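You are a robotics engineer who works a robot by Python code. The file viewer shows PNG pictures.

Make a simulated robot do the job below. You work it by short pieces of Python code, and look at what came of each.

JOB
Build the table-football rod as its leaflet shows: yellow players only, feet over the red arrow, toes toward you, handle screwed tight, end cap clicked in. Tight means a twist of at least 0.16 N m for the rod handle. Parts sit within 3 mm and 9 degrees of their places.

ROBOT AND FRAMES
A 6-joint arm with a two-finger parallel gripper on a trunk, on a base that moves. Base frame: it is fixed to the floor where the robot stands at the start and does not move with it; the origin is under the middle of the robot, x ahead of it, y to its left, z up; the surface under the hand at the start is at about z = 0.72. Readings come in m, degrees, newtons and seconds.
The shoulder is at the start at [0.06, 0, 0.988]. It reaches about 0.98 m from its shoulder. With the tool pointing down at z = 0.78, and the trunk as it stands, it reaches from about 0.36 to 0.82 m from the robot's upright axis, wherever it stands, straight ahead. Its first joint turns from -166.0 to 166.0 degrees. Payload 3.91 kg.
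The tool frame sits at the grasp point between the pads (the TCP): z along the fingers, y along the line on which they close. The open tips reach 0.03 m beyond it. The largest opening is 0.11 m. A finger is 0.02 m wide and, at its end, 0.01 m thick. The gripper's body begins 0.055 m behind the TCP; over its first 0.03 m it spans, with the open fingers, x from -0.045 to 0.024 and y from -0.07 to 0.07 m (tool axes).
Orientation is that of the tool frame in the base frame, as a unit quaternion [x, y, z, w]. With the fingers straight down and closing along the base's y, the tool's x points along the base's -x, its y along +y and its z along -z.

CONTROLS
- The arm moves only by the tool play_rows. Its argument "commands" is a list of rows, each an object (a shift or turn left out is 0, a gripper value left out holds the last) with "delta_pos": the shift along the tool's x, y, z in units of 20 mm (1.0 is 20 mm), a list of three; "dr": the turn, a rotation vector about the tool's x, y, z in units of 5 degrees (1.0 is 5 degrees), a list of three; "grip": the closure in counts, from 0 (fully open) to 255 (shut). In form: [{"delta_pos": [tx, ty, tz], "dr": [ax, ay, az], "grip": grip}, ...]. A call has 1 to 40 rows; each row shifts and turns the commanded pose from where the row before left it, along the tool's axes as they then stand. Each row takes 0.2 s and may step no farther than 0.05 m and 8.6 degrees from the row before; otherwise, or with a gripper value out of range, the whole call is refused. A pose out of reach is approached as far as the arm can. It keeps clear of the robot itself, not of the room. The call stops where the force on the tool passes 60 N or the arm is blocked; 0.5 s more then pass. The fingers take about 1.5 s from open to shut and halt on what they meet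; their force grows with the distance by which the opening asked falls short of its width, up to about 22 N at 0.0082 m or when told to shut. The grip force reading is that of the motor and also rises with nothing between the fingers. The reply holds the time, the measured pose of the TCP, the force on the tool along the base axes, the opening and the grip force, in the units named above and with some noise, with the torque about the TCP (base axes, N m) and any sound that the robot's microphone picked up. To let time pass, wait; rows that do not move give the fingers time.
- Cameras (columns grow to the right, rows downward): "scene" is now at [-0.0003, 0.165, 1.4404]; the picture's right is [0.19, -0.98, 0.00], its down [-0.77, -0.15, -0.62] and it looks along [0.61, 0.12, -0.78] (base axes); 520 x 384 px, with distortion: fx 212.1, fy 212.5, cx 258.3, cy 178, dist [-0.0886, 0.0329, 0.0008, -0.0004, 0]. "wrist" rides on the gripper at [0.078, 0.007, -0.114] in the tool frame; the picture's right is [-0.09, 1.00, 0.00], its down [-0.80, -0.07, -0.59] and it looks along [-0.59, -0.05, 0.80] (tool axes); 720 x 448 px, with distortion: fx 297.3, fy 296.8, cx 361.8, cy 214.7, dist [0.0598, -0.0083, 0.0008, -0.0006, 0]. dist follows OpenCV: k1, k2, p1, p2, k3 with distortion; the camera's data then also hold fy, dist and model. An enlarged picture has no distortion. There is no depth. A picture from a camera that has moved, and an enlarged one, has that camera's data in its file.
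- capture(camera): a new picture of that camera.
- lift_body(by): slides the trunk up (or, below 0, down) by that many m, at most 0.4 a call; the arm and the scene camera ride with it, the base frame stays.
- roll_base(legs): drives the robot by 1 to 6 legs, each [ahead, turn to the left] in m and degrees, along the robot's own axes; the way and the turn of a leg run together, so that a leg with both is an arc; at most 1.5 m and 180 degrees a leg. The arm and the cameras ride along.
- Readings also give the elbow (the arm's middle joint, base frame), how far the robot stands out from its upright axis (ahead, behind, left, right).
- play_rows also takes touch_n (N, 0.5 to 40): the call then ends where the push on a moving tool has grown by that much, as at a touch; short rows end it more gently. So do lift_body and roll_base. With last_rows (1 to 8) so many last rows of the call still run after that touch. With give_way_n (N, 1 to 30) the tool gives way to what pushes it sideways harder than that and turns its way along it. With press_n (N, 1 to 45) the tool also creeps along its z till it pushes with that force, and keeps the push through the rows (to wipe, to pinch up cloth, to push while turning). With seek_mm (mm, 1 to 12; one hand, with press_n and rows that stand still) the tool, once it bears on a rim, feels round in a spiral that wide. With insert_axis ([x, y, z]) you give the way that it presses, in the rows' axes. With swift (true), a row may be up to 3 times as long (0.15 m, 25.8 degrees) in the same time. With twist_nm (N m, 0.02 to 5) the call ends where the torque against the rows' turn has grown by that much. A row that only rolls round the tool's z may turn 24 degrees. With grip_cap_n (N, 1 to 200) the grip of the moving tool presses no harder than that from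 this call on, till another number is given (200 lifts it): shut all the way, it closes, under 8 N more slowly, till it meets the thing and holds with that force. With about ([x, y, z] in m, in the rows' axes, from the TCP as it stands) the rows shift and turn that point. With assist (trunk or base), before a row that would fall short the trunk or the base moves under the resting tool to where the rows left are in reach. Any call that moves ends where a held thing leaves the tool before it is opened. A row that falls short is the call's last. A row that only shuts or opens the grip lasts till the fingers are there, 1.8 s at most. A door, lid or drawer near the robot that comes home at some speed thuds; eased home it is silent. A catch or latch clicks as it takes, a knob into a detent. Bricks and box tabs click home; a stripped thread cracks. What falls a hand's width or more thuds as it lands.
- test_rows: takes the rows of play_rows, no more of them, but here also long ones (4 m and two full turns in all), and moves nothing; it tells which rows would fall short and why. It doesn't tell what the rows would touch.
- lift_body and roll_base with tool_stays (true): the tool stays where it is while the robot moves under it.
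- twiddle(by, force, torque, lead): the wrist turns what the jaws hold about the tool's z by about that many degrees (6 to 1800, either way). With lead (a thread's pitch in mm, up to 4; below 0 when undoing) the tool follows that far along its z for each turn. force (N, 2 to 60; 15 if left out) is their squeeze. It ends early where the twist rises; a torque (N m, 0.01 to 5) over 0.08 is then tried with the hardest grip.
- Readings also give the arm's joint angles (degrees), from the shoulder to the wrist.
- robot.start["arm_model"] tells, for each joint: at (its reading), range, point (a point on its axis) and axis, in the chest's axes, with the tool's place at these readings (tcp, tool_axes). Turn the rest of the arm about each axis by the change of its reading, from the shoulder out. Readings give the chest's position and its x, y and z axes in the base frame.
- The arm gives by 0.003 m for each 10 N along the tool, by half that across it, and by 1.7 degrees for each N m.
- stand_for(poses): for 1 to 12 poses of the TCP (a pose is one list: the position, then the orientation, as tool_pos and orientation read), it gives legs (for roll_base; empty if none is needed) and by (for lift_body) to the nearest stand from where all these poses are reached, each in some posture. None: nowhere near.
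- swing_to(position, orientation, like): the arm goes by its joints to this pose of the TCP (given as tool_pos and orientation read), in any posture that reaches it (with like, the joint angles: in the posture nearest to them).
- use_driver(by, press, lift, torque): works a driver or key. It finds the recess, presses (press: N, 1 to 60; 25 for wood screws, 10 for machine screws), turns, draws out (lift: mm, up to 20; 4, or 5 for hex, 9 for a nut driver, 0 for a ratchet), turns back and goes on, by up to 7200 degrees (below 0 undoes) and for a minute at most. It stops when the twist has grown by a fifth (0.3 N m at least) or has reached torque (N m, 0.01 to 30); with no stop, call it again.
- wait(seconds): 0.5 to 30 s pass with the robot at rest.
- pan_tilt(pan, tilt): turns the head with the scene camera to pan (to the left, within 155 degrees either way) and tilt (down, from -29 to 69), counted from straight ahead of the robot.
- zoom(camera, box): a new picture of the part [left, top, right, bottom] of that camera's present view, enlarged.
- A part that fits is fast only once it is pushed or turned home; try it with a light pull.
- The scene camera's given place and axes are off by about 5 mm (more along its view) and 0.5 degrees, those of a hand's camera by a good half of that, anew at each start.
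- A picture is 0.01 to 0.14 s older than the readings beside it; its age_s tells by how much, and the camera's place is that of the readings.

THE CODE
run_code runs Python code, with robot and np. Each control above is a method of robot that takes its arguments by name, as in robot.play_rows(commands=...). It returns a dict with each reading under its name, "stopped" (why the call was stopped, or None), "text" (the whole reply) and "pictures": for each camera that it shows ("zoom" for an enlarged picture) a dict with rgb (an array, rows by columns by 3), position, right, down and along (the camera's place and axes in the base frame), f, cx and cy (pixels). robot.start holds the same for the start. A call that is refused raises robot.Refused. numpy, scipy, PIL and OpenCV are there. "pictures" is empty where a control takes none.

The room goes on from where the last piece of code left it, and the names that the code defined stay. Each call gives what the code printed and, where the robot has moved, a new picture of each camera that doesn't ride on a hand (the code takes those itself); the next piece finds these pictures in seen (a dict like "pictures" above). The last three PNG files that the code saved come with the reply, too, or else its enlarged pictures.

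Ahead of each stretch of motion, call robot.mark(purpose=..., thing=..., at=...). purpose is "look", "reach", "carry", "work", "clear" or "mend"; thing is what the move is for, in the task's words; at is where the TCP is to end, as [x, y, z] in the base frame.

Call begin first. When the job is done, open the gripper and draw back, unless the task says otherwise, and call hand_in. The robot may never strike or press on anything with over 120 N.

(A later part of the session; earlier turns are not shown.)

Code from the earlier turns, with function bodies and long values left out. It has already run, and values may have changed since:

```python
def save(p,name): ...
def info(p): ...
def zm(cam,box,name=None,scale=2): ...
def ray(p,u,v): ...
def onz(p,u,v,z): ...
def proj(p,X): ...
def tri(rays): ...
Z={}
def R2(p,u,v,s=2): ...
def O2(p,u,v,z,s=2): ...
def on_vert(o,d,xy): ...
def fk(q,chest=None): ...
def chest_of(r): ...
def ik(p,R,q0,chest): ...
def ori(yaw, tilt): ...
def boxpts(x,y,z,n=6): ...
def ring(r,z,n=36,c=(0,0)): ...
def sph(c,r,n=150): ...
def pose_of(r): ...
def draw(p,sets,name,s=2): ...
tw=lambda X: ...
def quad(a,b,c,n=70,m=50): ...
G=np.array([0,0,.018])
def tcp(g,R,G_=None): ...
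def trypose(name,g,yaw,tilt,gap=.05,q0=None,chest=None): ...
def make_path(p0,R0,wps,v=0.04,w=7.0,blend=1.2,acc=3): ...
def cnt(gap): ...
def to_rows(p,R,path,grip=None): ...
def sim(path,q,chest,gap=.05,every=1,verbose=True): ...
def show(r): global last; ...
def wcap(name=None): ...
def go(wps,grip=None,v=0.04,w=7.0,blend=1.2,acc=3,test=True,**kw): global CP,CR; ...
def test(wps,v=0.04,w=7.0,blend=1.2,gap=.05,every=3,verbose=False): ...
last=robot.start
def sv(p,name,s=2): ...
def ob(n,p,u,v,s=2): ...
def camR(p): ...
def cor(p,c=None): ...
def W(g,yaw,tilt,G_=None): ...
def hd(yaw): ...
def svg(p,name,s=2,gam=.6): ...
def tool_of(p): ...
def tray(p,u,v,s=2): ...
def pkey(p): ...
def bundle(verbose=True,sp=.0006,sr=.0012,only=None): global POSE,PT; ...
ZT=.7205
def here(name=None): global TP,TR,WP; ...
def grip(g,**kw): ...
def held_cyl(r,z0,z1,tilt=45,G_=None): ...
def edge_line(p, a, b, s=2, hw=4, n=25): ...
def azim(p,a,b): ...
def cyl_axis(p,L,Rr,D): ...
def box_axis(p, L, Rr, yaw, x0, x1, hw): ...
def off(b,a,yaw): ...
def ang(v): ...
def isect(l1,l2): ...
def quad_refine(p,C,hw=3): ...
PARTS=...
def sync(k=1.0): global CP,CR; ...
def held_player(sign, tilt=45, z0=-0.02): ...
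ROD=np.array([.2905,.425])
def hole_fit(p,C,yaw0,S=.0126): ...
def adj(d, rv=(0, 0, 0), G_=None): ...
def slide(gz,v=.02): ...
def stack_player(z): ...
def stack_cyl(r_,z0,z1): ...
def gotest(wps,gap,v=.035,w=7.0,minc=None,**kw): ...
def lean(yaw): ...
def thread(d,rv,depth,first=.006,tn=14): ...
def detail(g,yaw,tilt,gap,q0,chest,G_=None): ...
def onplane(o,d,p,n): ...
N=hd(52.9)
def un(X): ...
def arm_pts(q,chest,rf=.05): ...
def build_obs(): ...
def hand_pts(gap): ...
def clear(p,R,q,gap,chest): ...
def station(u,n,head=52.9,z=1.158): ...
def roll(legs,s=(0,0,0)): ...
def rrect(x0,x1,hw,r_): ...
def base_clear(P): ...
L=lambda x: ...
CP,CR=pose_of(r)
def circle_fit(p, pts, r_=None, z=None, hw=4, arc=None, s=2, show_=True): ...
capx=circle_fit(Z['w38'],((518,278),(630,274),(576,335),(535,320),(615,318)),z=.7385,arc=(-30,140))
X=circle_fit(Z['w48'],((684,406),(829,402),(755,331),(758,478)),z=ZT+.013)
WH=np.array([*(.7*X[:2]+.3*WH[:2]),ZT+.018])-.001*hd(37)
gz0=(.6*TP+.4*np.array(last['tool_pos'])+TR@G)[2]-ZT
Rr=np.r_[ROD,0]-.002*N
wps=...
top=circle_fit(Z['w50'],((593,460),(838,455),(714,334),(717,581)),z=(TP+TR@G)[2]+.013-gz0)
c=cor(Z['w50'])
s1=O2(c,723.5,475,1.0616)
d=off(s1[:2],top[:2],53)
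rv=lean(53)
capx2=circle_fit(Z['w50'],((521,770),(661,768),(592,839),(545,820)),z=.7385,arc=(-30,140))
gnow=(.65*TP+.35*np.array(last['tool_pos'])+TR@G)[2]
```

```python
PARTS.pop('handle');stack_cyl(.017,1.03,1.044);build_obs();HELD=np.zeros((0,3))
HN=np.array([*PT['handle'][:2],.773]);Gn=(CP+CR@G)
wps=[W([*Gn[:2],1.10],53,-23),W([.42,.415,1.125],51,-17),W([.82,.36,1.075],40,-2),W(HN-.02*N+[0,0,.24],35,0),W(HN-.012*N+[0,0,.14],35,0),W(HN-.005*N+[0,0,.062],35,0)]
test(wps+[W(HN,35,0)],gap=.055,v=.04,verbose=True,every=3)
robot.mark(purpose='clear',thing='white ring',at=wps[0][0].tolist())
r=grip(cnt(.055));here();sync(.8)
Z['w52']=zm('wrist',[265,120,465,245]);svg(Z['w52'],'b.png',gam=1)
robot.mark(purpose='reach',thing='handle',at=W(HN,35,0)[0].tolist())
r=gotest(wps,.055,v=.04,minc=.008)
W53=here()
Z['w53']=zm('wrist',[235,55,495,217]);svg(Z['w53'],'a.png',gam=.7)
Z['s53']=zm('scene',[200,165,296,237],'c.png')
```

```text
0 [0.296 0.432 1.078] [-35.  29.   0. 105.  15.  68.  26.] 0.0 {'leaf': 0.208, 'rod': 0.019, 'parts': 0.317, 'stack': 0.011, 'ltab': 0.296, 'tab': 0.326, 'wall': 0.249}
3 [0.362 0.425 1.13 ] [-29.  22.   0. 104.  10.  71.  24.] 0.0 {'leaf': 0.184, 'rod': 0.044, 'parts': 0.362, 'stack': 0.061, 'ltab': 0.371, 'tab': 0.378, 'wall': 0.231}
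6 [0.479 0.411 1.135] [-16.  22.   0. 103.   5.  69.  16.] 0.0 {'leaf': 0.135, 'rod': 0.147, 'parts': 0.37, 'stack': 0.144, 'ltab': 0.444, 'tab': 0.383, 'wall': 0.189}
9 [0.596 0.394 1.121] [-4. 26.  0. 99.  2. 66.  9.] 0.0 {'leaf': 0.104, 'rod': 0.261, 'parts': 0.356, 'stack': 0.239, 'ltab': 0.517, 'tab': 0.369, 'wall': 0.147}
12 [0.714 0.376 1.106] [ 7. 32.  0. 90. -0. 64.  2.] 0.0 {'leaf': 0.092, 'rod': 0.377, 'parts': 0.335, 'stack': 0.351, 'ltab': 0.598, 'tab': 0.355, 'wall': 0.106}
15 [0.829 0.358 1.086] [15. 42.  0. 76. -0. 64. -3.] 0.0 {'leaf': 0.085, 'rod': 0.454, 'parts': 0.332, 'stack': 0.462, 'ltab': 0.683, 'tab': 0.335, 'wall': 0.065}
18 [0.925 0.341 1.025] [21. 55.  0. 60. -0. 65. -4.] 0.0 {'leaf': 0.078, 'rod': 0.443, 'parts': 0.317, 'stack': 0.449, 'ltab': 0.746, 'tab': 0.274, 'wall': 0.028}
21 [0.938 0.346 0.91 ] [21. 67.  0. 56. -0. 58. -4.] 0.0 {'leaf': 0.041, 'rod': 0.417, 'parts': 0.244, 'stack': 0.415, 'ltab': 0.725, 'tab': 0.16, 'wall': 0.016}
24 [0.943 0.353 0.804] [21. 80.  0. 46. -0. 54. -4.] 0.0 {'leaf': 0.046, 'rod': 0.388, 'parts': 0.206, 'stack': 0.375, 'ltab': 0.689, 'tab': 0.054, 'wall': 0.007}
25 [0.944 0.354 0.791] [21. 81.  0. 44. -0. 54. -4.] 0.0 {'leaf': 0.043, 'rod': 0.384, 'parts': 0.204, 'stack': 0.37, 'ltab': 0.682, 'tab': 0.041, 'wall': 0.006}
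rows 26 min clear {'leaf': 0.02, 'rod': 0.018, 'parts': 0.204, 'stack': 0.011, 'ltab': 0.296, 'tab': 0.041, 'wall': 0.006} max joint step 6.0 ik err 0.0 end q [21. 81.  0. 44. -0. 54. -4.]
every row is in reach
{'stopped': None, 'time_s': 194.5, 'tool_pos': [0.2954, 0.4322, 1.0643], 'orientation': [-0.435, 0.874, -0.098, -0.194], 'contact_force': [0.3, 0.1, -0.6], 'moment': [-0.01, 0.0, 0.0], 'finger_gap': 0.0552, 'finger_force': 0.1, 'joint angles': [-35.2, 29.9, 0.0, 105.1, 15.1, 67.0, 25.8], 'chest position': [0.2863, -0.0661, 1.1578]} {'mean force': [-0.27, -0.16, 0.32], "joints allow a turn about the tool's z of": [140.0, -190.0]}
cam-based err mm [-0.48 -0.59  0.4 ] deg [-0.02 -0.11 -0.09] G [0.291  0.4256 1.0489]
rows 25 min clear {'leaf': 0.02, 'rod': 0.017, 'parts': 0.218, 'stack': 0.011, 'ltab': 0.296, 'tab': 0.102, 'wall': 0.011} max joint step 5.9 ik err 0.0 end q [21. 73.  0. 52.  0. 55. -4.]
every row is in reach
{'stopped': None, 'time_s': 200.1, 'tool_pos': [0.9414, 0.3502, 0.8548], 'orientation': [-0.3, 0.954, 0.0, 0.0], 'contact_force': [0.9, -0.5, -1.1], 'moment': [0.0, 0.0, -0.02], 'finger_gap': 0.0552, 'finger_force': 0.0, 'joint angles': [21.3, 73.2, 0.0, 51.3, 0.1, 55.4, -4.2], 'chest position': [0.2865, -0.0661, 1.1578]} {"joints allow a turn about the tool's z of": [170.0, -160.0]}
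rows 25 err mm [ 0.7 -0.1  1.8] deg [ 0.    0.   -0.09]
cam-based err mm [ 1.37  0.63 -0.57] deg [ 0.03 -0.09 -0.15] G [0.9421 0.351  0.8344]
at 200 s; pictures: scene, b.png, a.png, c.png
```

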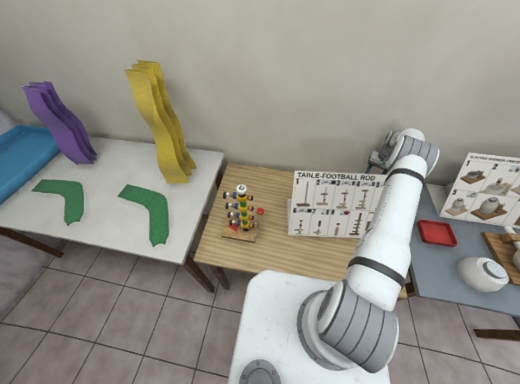

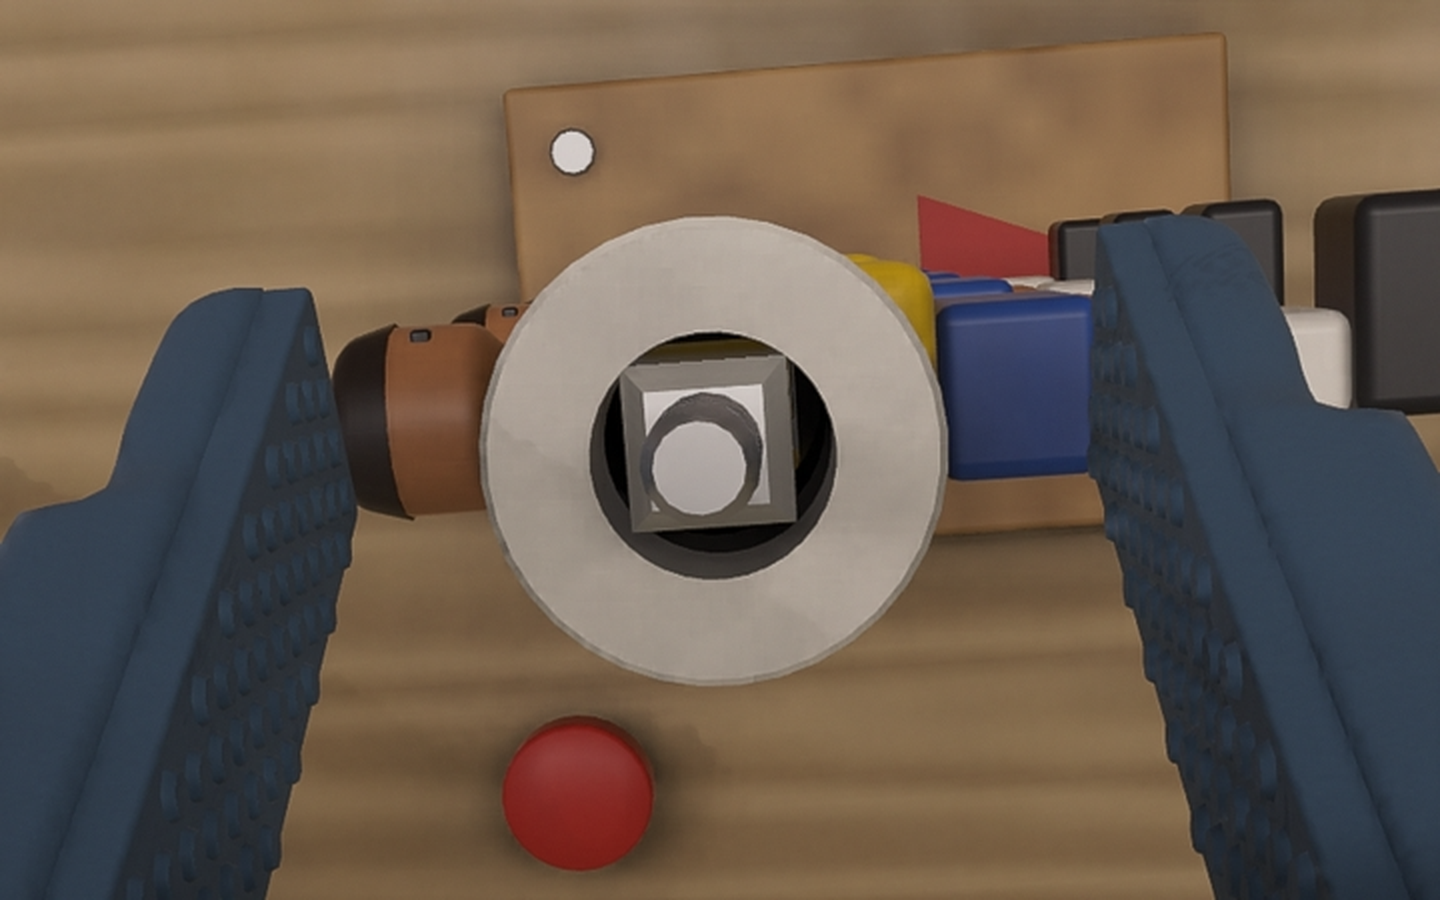

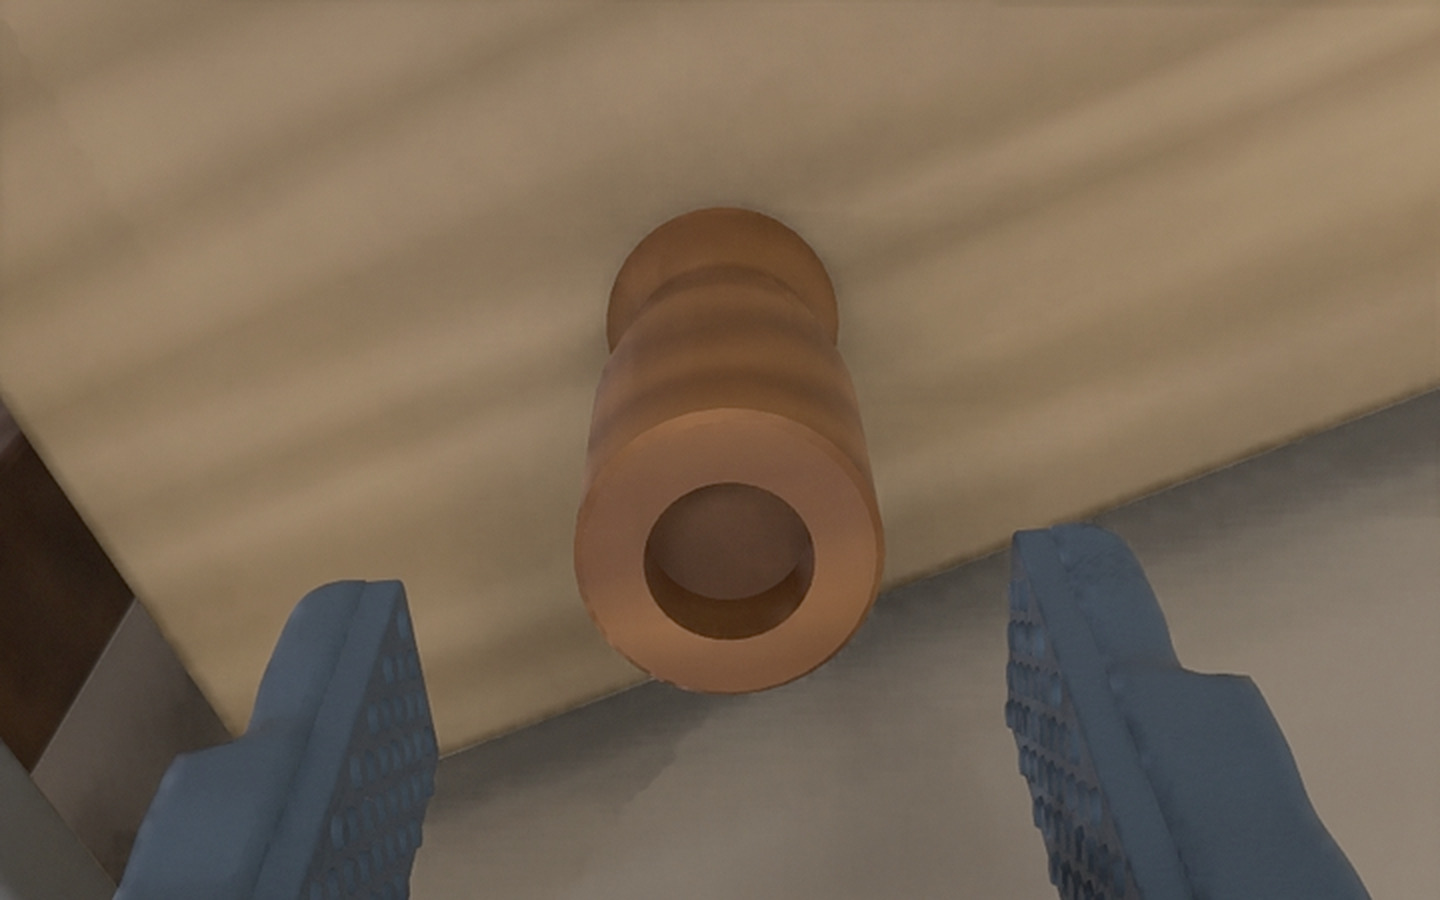

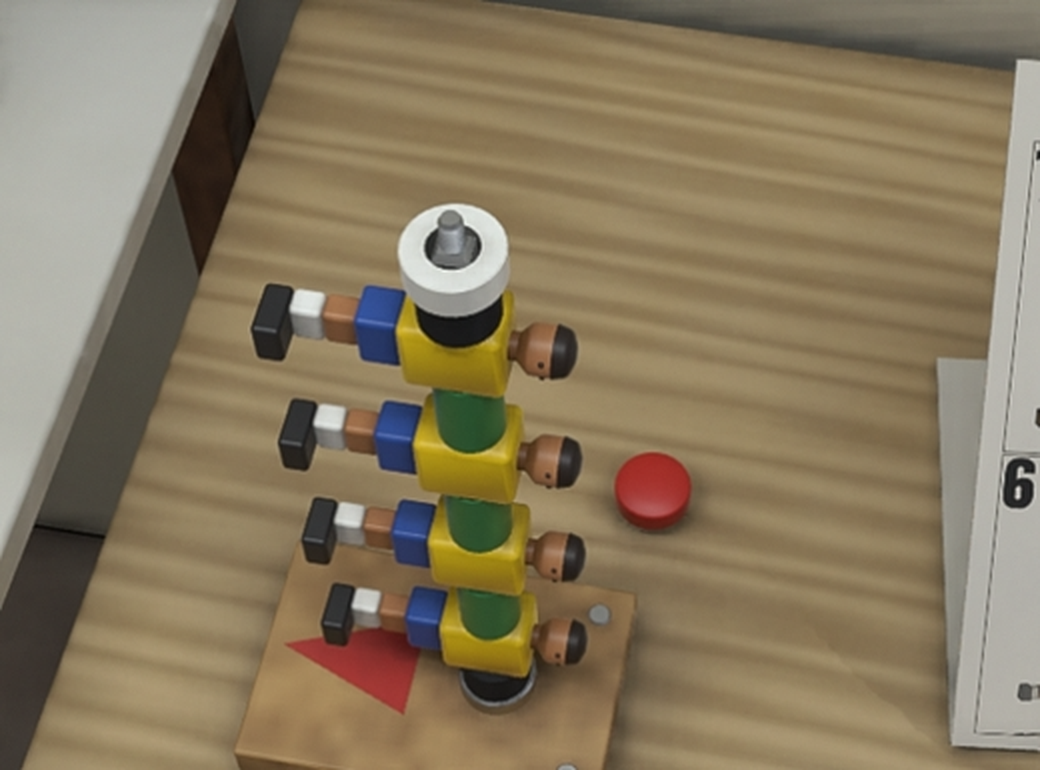

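```python
X=circle_fit(Z['w53'],((644,562),(815,557),(729,482),(731,639)),z=.8005)
Xb=circle_fit(Z['w53'],((607,320),(838,315),(722,208),(640,240),(805,237)),z=ZT+.002,arc=(135,295))
HN=np.array([*(.5*X[:2]+.3*Xb[:2]+.2*HN[:2]),.773]);print(HN,un(HN));sync(.6)
r=gotest([W(HN+[0,0,.04],35,0),W(HN+[0,0,.018],35,0)],.055,v=.015,minc=0)
W54=here()
Z['w54']=zm('wrist',[235,90,495,252]);svg(Z['w54'],'a.png',gam=.7)
```

```text
circle [0.9429 0.3537 0.0092] res mm 0.012
circle [0.9431 0.3538 0.0169] res mm 0.020999999999999998
[0.9431 0.3539 0.773 ] [0.539 0.851]
rows 5 min clear {'leaf': 0.023, 'rod': 0.389, 'parts': 0.207, 'stack': 0.377, 'ltab': 0.691, 'tab': 0.058, 'wall': 0.007} max joint step 1.9 ik err 0.0 end q [21. 79.  0. 47.  0. 55. -4.]
every row is in reach
{'stopped': None, 'time_s': 201.4, 'tool_pos': [0.9398, 0.3542, 0.8076], 'orientation': [-0.3, 0.954, 0.0, 0.0], 'contact_force': [-0.5, 0.4, -0.2], 'moment': [0.0, 0.03, 0.0], 'finger_gap': 0.0552, 'finger_force': 0.0, 'joint angles': [21.0, 78.8, 0.0, 47.0, 0.1, 54.1, -3.9], 'chest position': [0.2865, -0.066, 1.1578]} {"joints allow a turn about the tool's z of": [170.0, -160.0]}
rows 5 err mm [-3.3  0.3 -1.4] deg [ 0.    0.   -0.09]
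cam-based err mm [-2.09  0.31 -1.92] deg [ 0.09 -0.1  -0.06] G [0.941  0.3542 0.7891]
at 201 s; pictures: scene, a.png
```

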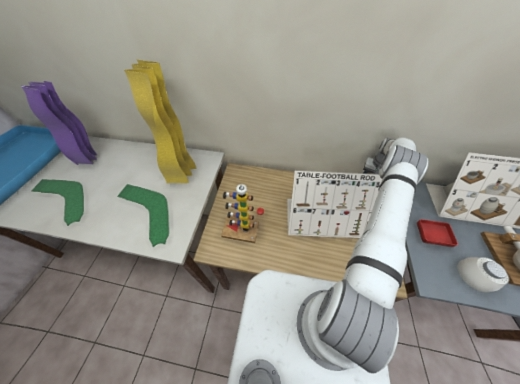

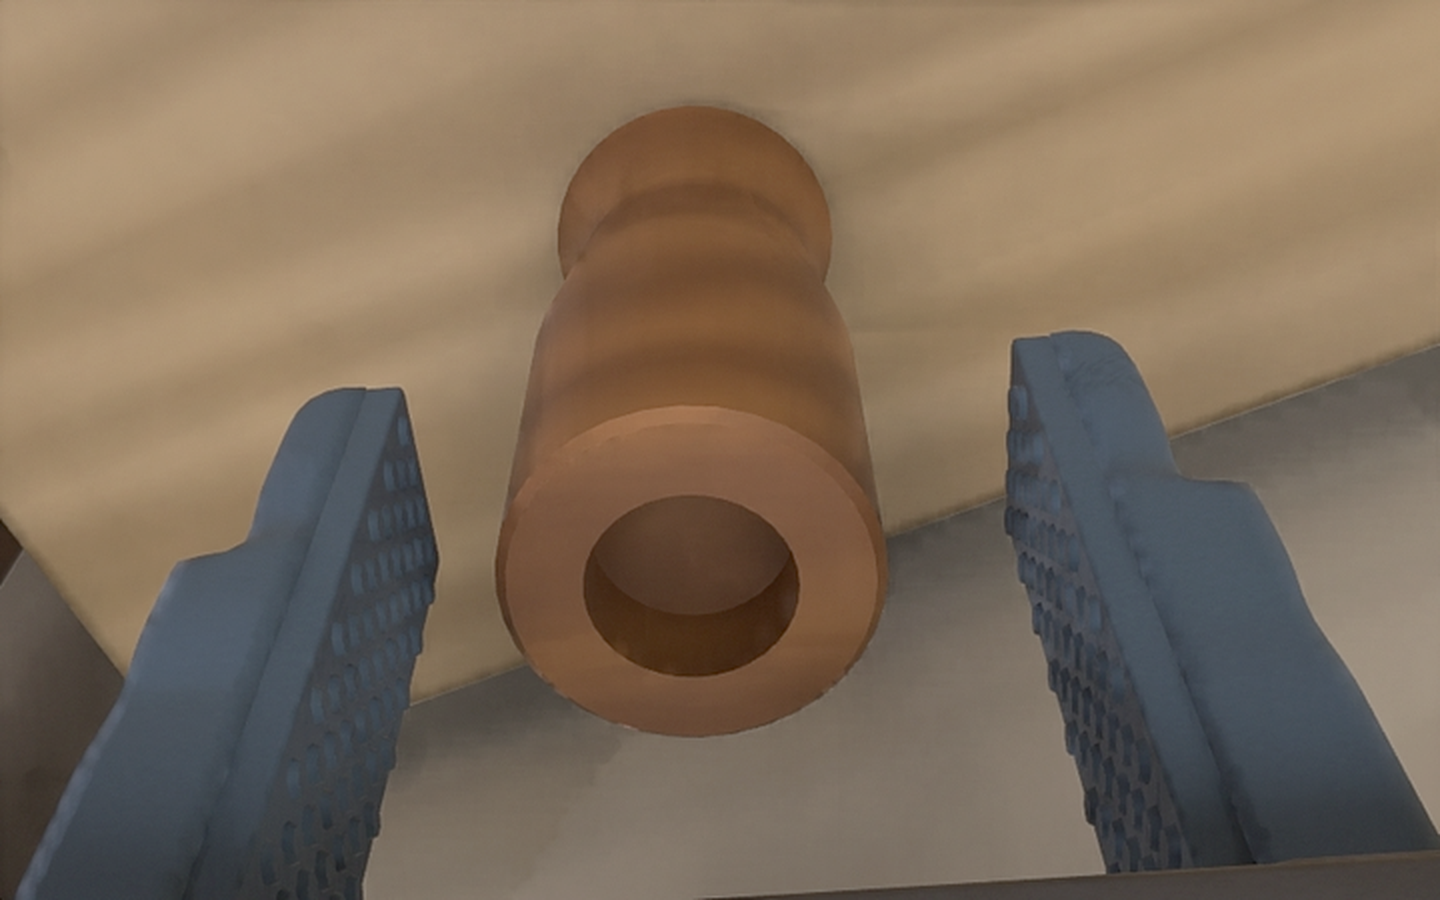

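```python
X=circle_fit(Z['w54'],((583,588),(800,583),(691,494),(693,676)),r_=.0092)
Xb=circle_fit(Z['w54'],((558,240),(832,235),(694,105),(597,143),(792,141)),r_=.0169,arc=(135,295))
print(TR.T@(X-TP),TR.T@(Xb-TP))
d=np.r_[(X[:2]+Xb[:2])/2-(TP+TR@G)[:2],0];print(d)
r=go([adj(d+[0,0,-.01])],v=.006,acc=1)
W55=here()
Z['w55']=zm('wrist',[235,90,495,252]);svg(Z['w55'],'a.png',gam=.7)
def refit(p,X,r_,**kw):
    a=np.radians([0,90,180,270] if 'arc' not in kw else np.linspace(*kw['arc'],4));uv=(proj(cor(p),X+r_*np.c_[np.cos(a),np.sin(a),0*a])+.5)*2-.5
    return circle_fit(p,uv,r_=r_,**kw)
X1=refit(Z['w55'],X,.0092,hw=10);print(TR.T@(X1-TP))
```

```text
circle [0.9419 0.3526 0.8016] res mm 0.01
circle [0.9425 0.353  0.7229] res mm 0.020999999999999998
[ 0.0002 -0.0018  0.0055] [-0.0004 -0.0018  0.0842]
[ 0.0011 -0.0014  0.    ]
{'stopped': None, 'time_s': 202.2, 'tool_pos': [0.9431, 0.3533, 0.7993], 'orientation': [-0.3, 0.954, 0.0, 0.0], 'contact_force': [0.4, -0.5, -0.6], 'moment': [0.02, 0.01, 0.01], 'finger_gap': 0.0552, 'finger_force': 0.2, 'joint angles': [21.2, 80.0, 0.0, 45.9, 0.1, 53.9, -4.0], 'chest position': [0.2866, -0.066, 1.1578]} {"joints allow a turn about the tool's z of": [170.0, -160.0]}
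rows 2 err mm [-1.1  0.8  0.3] deg [ 0.    0.   -0.09]
cam-based err mm [-2.27  1.3  -1.97] deg [ 0.07 -0.15 -0.12] G [0.942  0.3538 0.779 ]
circle [0.9412 0.3538 0.8006] res mm 0.011
[ 0.0005  0.0005 -0.0036]
at 202 s; pictures: scene, a.png
```

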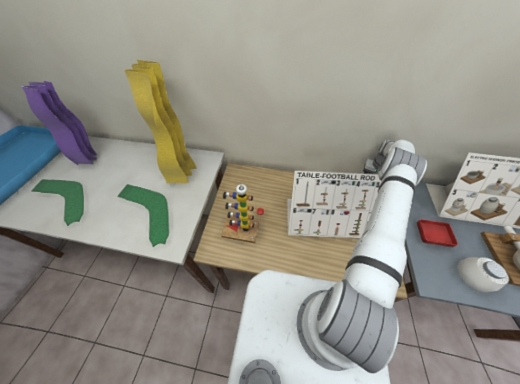

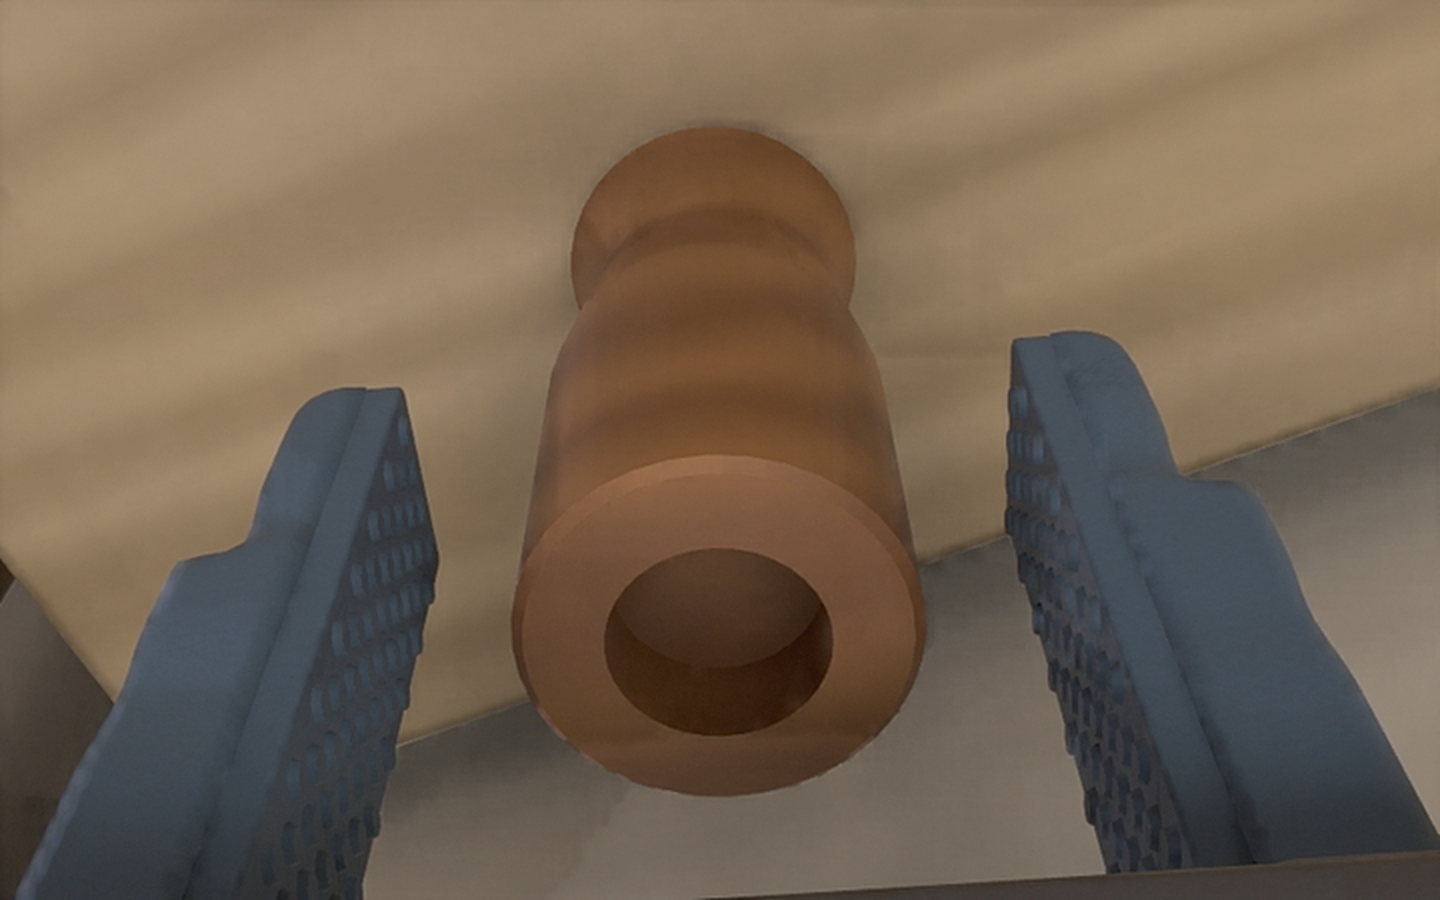

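```python
grip(255);here();Rg=TR.copy();gz0=(.6*TP+.4*np.array(last['tool_pos'])+TR@G)[2]-ZT;print(gz0)
assert .030<last['finger_gap']<.036
HELD=held_cyl(.017,-.059,.02,tilt=0);sync(.5)
ROD=np.array([.2906,.4253]);build_obs()
wps=[W(HN-.003*N+[0,0,.06],35,0),W(HN-.008*N+[0,0,.17],35,0),W(HN-.03*N+[0,0,.31],45,0),W([.74,.36,1.13],80,0),W([.34,.42,1.152],172,0),W([*ROD,1.146],180,0),W([*ROD,1.128],180,0)]
robot.mark(purpose='carry',thing='handle',at=W([*ROD,1.115],180,0)[0].tolist())
r=gotest(wps,.033,v=.04,w=8,minc=.008)
W56=here()
Z['w56']=zm('wrist',[235,75,495,237]);svg(Z['w56'],'a.png',gam=.8)
Z['s56']=zm('scene',[200,145,286,209],'c.png')
```

```text
{'stopped': None, 'time_s': 203.0, 'tool_pos': [0.9428, 0.3534, 0.7989], 'orientation': [-0.301, 0.954, 0.001, 0.001], 'contact_force': [0.0, 0.2, 0.3], 'moment': [-0.03, 0.0, 0.0], 'finger_gap': 0.0329, 'finger_force': 22.1, 'joint angles': [21.1, 80.1, 0.0, 45.9, 0.1, 54.0, -4.2], 'chest position': [0.2866, -0.066, 1.1578]} {'mean force': [0.01, -0.13, 0.01], "joints allow a turn about the tool's z of": [170.0, -160.0]}
cam-based err mm [-2.45  1.43 -2.44] deg [ 0.02 -0.12  0.07] G [0.9418 0.3539 0.7786]
0.058998211688834346
rows 28 min clear {'leaf': 0.024, 'rod': 0.003, 'parts': 0.217, 'stack': 0.025, 'ltab': 0.327, 'tab': 0.014, 'wall': 0.008} max joint step 7.3 ik err 0.0 end q [-42.  13.   0. 114.  -0.  54. -86.]
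every row is in reach
{'stopped': None, 'time_s': 209.1, 'tool_pos': [0.2906, 0.425, 1.1502], 'orientation': [1.0, 0.0, -0.004, -0.001], 'contact_force': [0.8, -0.6, -0.8], 'moment': [0.04, 0.03, 0.0], 'finger_gap': 0.0329, 'finger_force': 21.8, 'joint angles': [-41.8, 12.3, 0.0, 113.6, 0.5, 54.0, -86.4], 'chest position': [0.2864, -0.0663, 1.1578]} {"joints allow a turn about the tool's z of": [260.0, -80.0]}
rows 28 err mm [ 0.  -0.3  4.2] deg [0.11 0.46 0.  ]
cam-based err mm [1.15 0.66 4.05] deg [ 0.17  0.53 -0.09] G [0.2916 0.426  1.132 ]
at 209 s; pictures: scene, a.png, c.png
```

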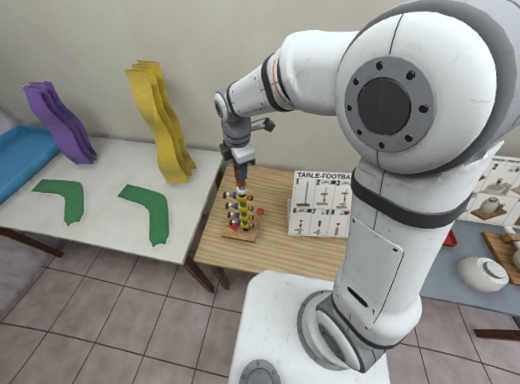

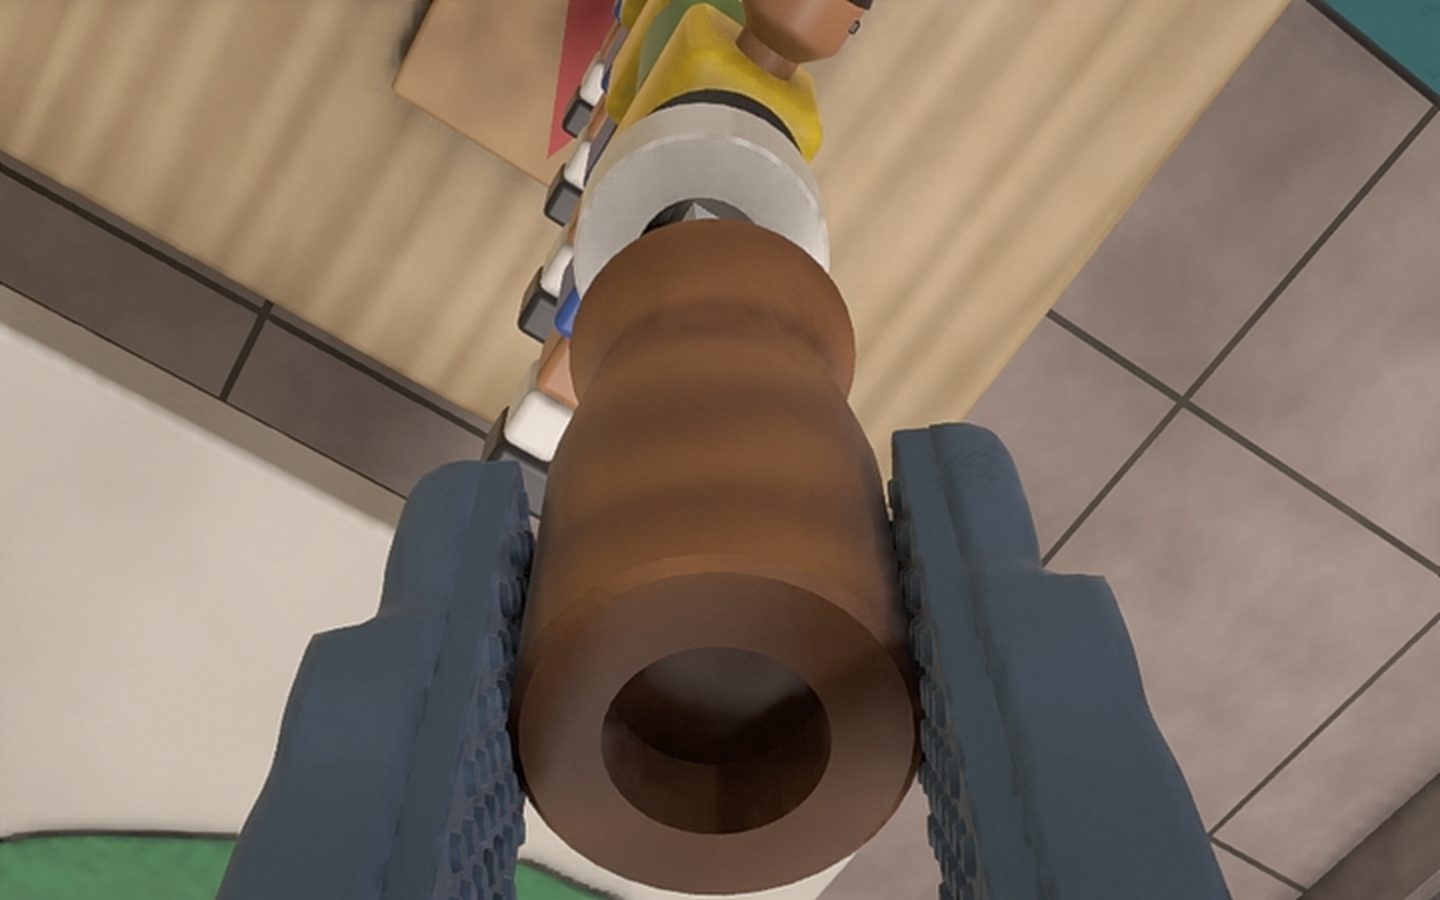

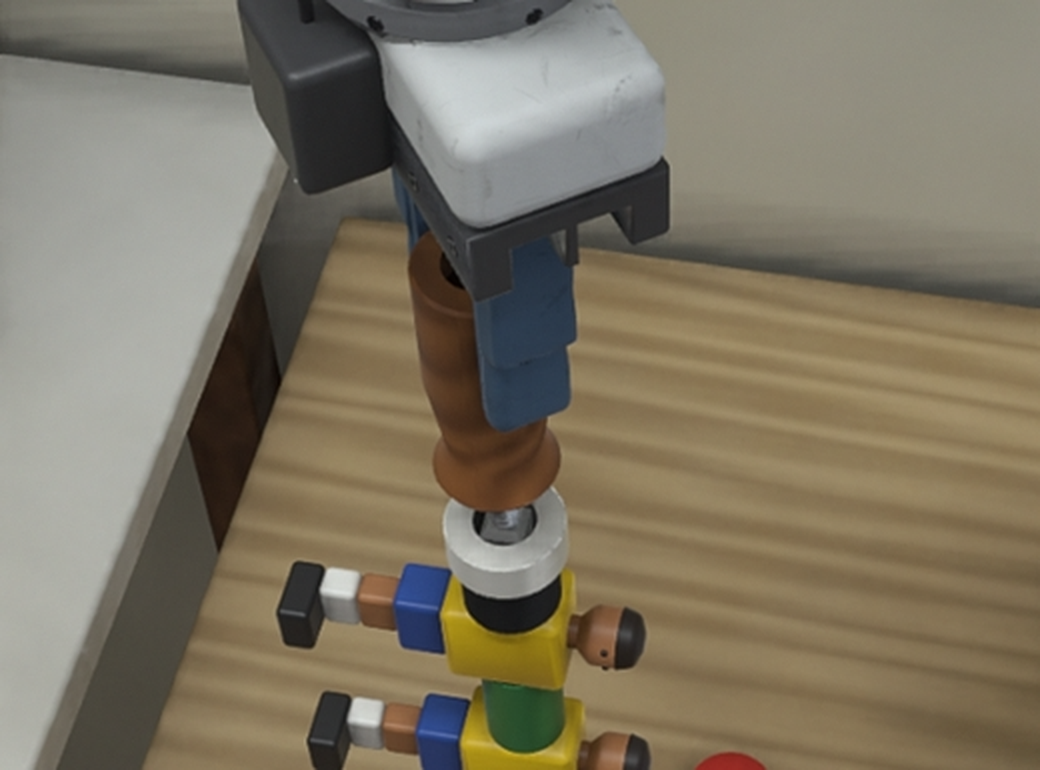

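```python
p=Z['w56']
svg(p,'a.png',gam=0.7)
print(TP,TR)
xb=circle_fit(p,[(570,350),(856,345),(712,219)],r_=.0169,arc=(110,250),hw=3)
xs=circle_fit(p,[(601,742),(831,738),(716,647),(718,834)],r_=.0092,hw=3)
print(TR.T@(xb-TP),TR.T@(xs-TP))
print(cor(p)['position'])
```

```text
[0.2918 0.426  1.15  ] [[ 1.     -0.0016 -0.0093]
 [-0.0016 -1.      0.003 ]
 [-0.0093 -0.0029 -1.    ]]
circle [0.2949 0.4252 1.0845] res mm 0.313
circle [0.2918 0.4257 1.155 ] res mm 0.020999999999999998
[0.0037 0.001  0.0655] [-0.      0.0002 -0.0049]
[0.3697 0.4199 1.2623]
at 209 s; pictures: a.png
```

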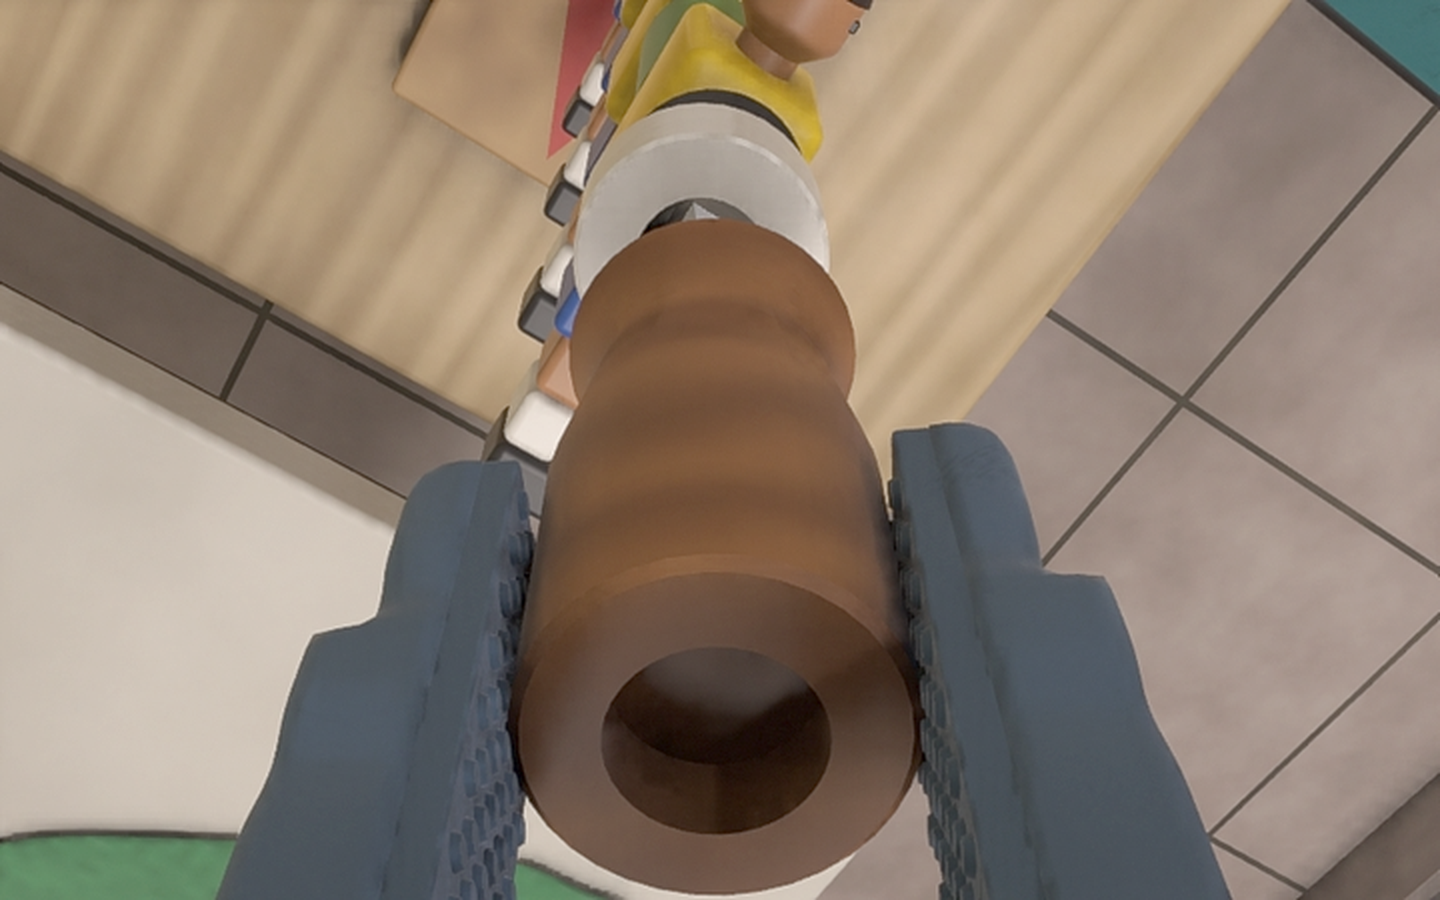

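```python
xb=circle_fit(p,[(570,350),(856,345),(712,219)],r_=.0169,arc=(-85,80),hw=3)
print('bottom in tool',TR.T@(xb-TP))
zb=(TP+TR@[0,0,.0764])[2]
xb2=circle_fit(p,[(570,350),(856,345),(712,219)],z=zb,arc=(-85,80),hw=3)
print('bottom in tool',TR.T@(np.r_[xb2[:2],zb]-TP))
xr=circle_fit(p,[(575,250),(829,245),(698,133)],r_=.017,arc=(-70,65),hw=2)
xr2=circle_fit(p,[(575,250),(829,245),(698,133)],z=1.044,arc=(-70,65),hw=2)
a=np.radians(np.arange(0,360,8));C=np.c_[np.cos(a),np.sin(a),0*a]
draw(cor(p),[(np.r_[xb2[:2],zb]+xb2[2]*C,(0,255,0)),(np.r_[xr2[:2],1.044]+xr2[2]*C,(255,0,0)),(np.r_[ROD[:2],1.044]+.017*C,(0,0,255)),(np.array([np.r_[ROD[:2],1.0616]]),(0,0,255))],'a.png')
svg(Z['w52'],'b.png',gam=.8)
print(ROD, [k for k in Z][-12:])
```

```text
circle [0.29   0.4259 1.0752] res mm 0.026000000000000002
bottom in tool [-0.001   0.0002  0.0748]
circle [0.2894 0.426  0.017 ] res mm 0.027000000000000003
bottom in tool [-0.0017  0.0002  0.0764]
circle [0.291  0.4273 1.0456] res mm 0.027000000000000003
circle [0.2904 0.4274 0.0171] res mm 0.027000000000000003
[0.2906 0.4253] ['s49', 'w50', 's50', 'w51', 's51', 'w52', 'w53', 's53', 'w54', 'w55', 'w56', 's56']
at 209 s; pictures: a.png, b.png
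```

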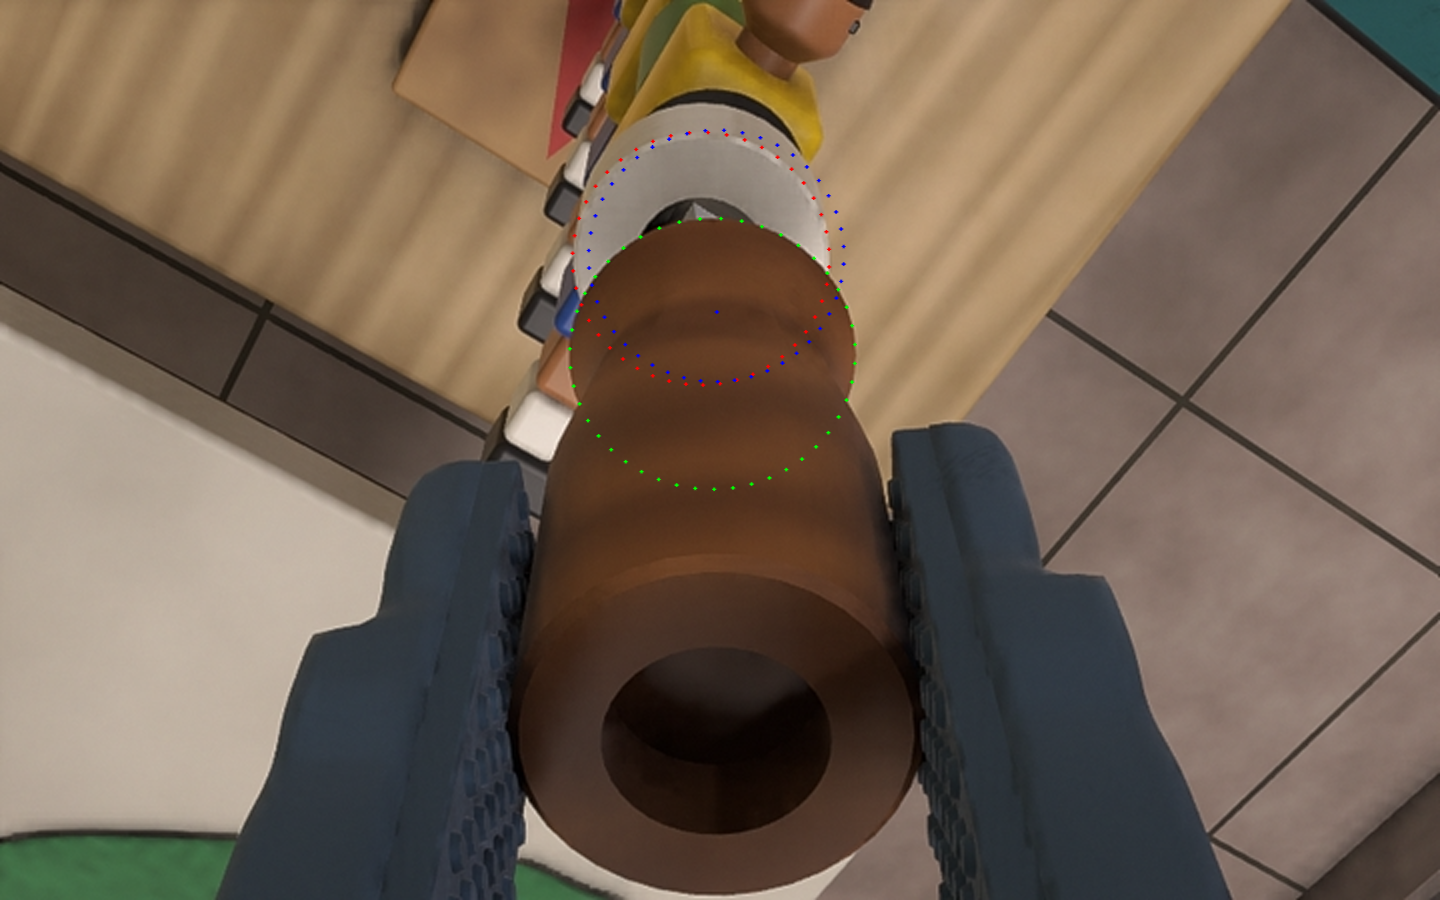

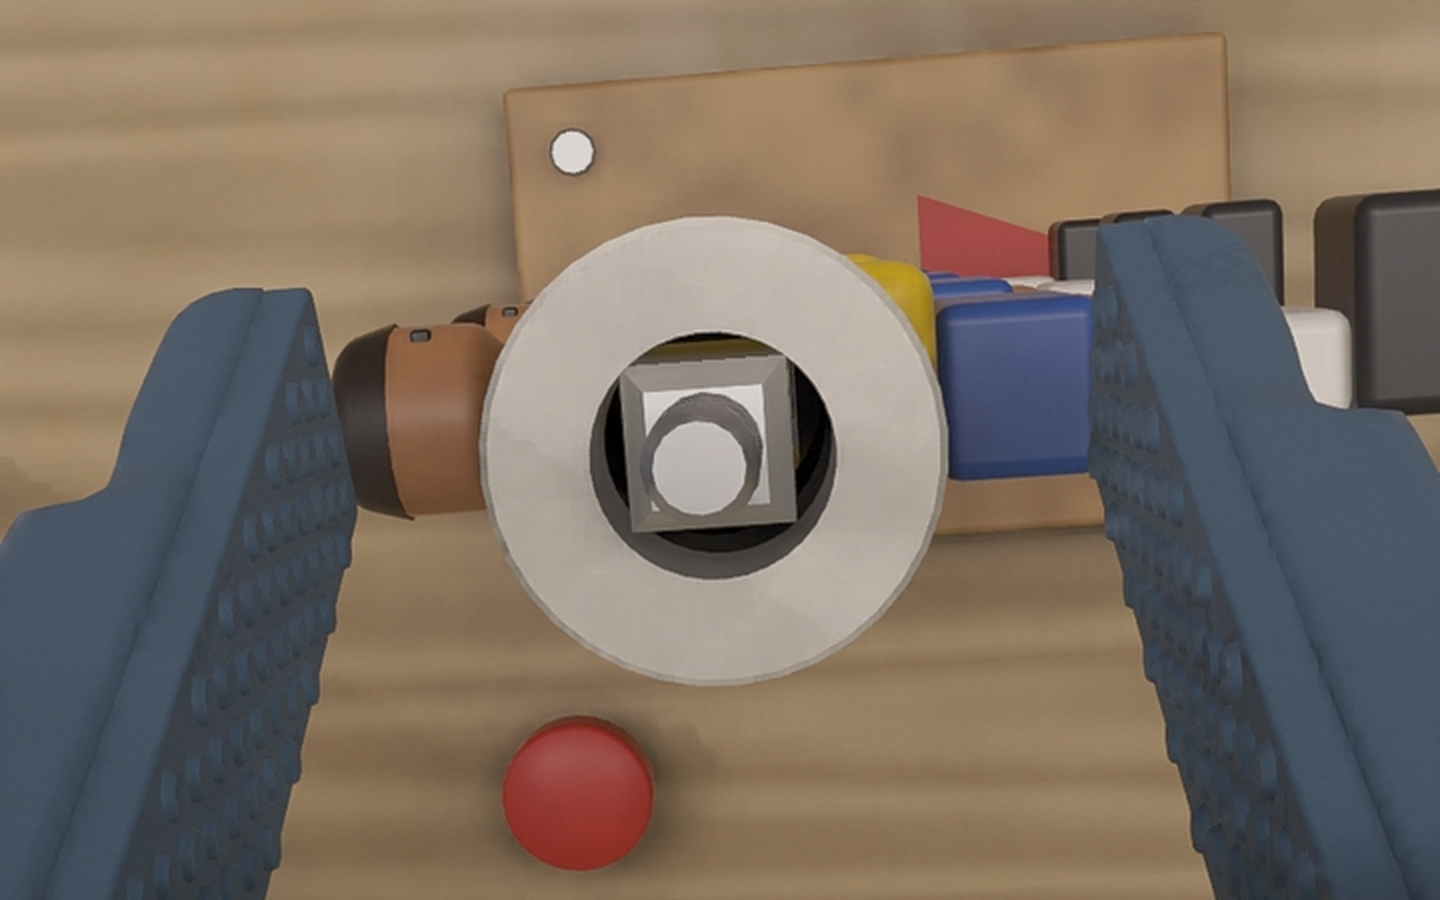

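```python
rv=np.degrees(np.cross(TR[:,2],[0,0,-1]));print(rv)
robot.mark(purpose='carry',thing='handle',at=[0.2906,0.4256,1.125])
d=np.array([0.0001,0.0007,0])
p1,R1=adj(d+[0,0,-.008],rv)
path=make_path(CP,CR,[(p1,R1)],.004,7,1.2,1)
path+= [(p1+[0,0,-.002*i],R1) for i in range(1,13)]
r=robot.play_rows(commands=to_rows(CP,CR,path),touch_n=5);show(r);print(r['text'])
CP,CR=path[-1]
here()
Z['w57']=zm('wrist',[235,75,495,237]);svg(Z['w57'],'a.png',gam=.7)
Z['s57']=zm('scene',[200,145,286,209]);svg(Z['s57'],'b.png',gam=.8)
```

```text
[-0.1694 -0.5311 -0.    ]
{'stopped': "stopped in row 7: the force on the tool changed by as much as was asked; the commanded pose now lies on the row's line, as far along as the tool got", 'time_s': 210.9, 'tool_pos': [0.2903, 0.4235, 1.1378], 'orientation': [1.0, -0.001, 0.0, 0.001], 'contact_force': [0.6, 0.1, 0.9], 'moment': [0.04, 0.0, -0.03], 'finger_gap': 0.0329, 'finger_force': 22.1, 'joint angles': [-42.0, 13.1, 0.0, 114.4, 0.0, 52.6, -85.8], 'chest position': [0.2863, -0.0663, 1.1577]} {"joints allow a turn about the tool's z of": [250.0, -80.0], 'stopped in row 7': "the force on the tool changed by as much as was asked; the commanded pose now lies on the row's line, as far along as the tool got"}
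time_s: 210.9
tool_pos: [0.2903, 0.4235, 1.1378]
orientation: [1.0, -0.001, 0.0, 0.001]
contact_force: [0.6, 0.1, 0.9]
moment: [0.04, 0.0, -0.03]
finger_gap: 0.0329
finger_force: 22.1
joint angles: [-42.0, 13.1, 0.0, 114.4, 0.0, 52.6, -85.8]
elbow: [0.3141, 0.1076, 1.5401]
joints allow a turn about the tool's z of: [250.0, -80.0]
trunk travel left (down, up): [-0.583, 0.027]
robot x, y, heading: [0.2875, -0.0671, 52.2]
stands out: [0.454, 0.26, 0.355, 0.263]
chest position: [0.2863, -0.0663, 1.1577]
chest axes: [[0.6143, 0.7891, 0.0], [-0.7891, 0.6143, 0.0], [0.0, 0.0, 1.0]]
head pan, tilt: [11.1, 51.7]
stopped in row 7: the force on the tool changed by as much as was asked; the commanded pose now lies on the row's line, as far along as the tool got
cam-based err mm [ 1.25 -1.2  24.46] deg [ 0.11  0.65 -0.21] G [0.2917 0.4248 1.1205]
at 211 s; pictures: scene, a.png, b.png
```

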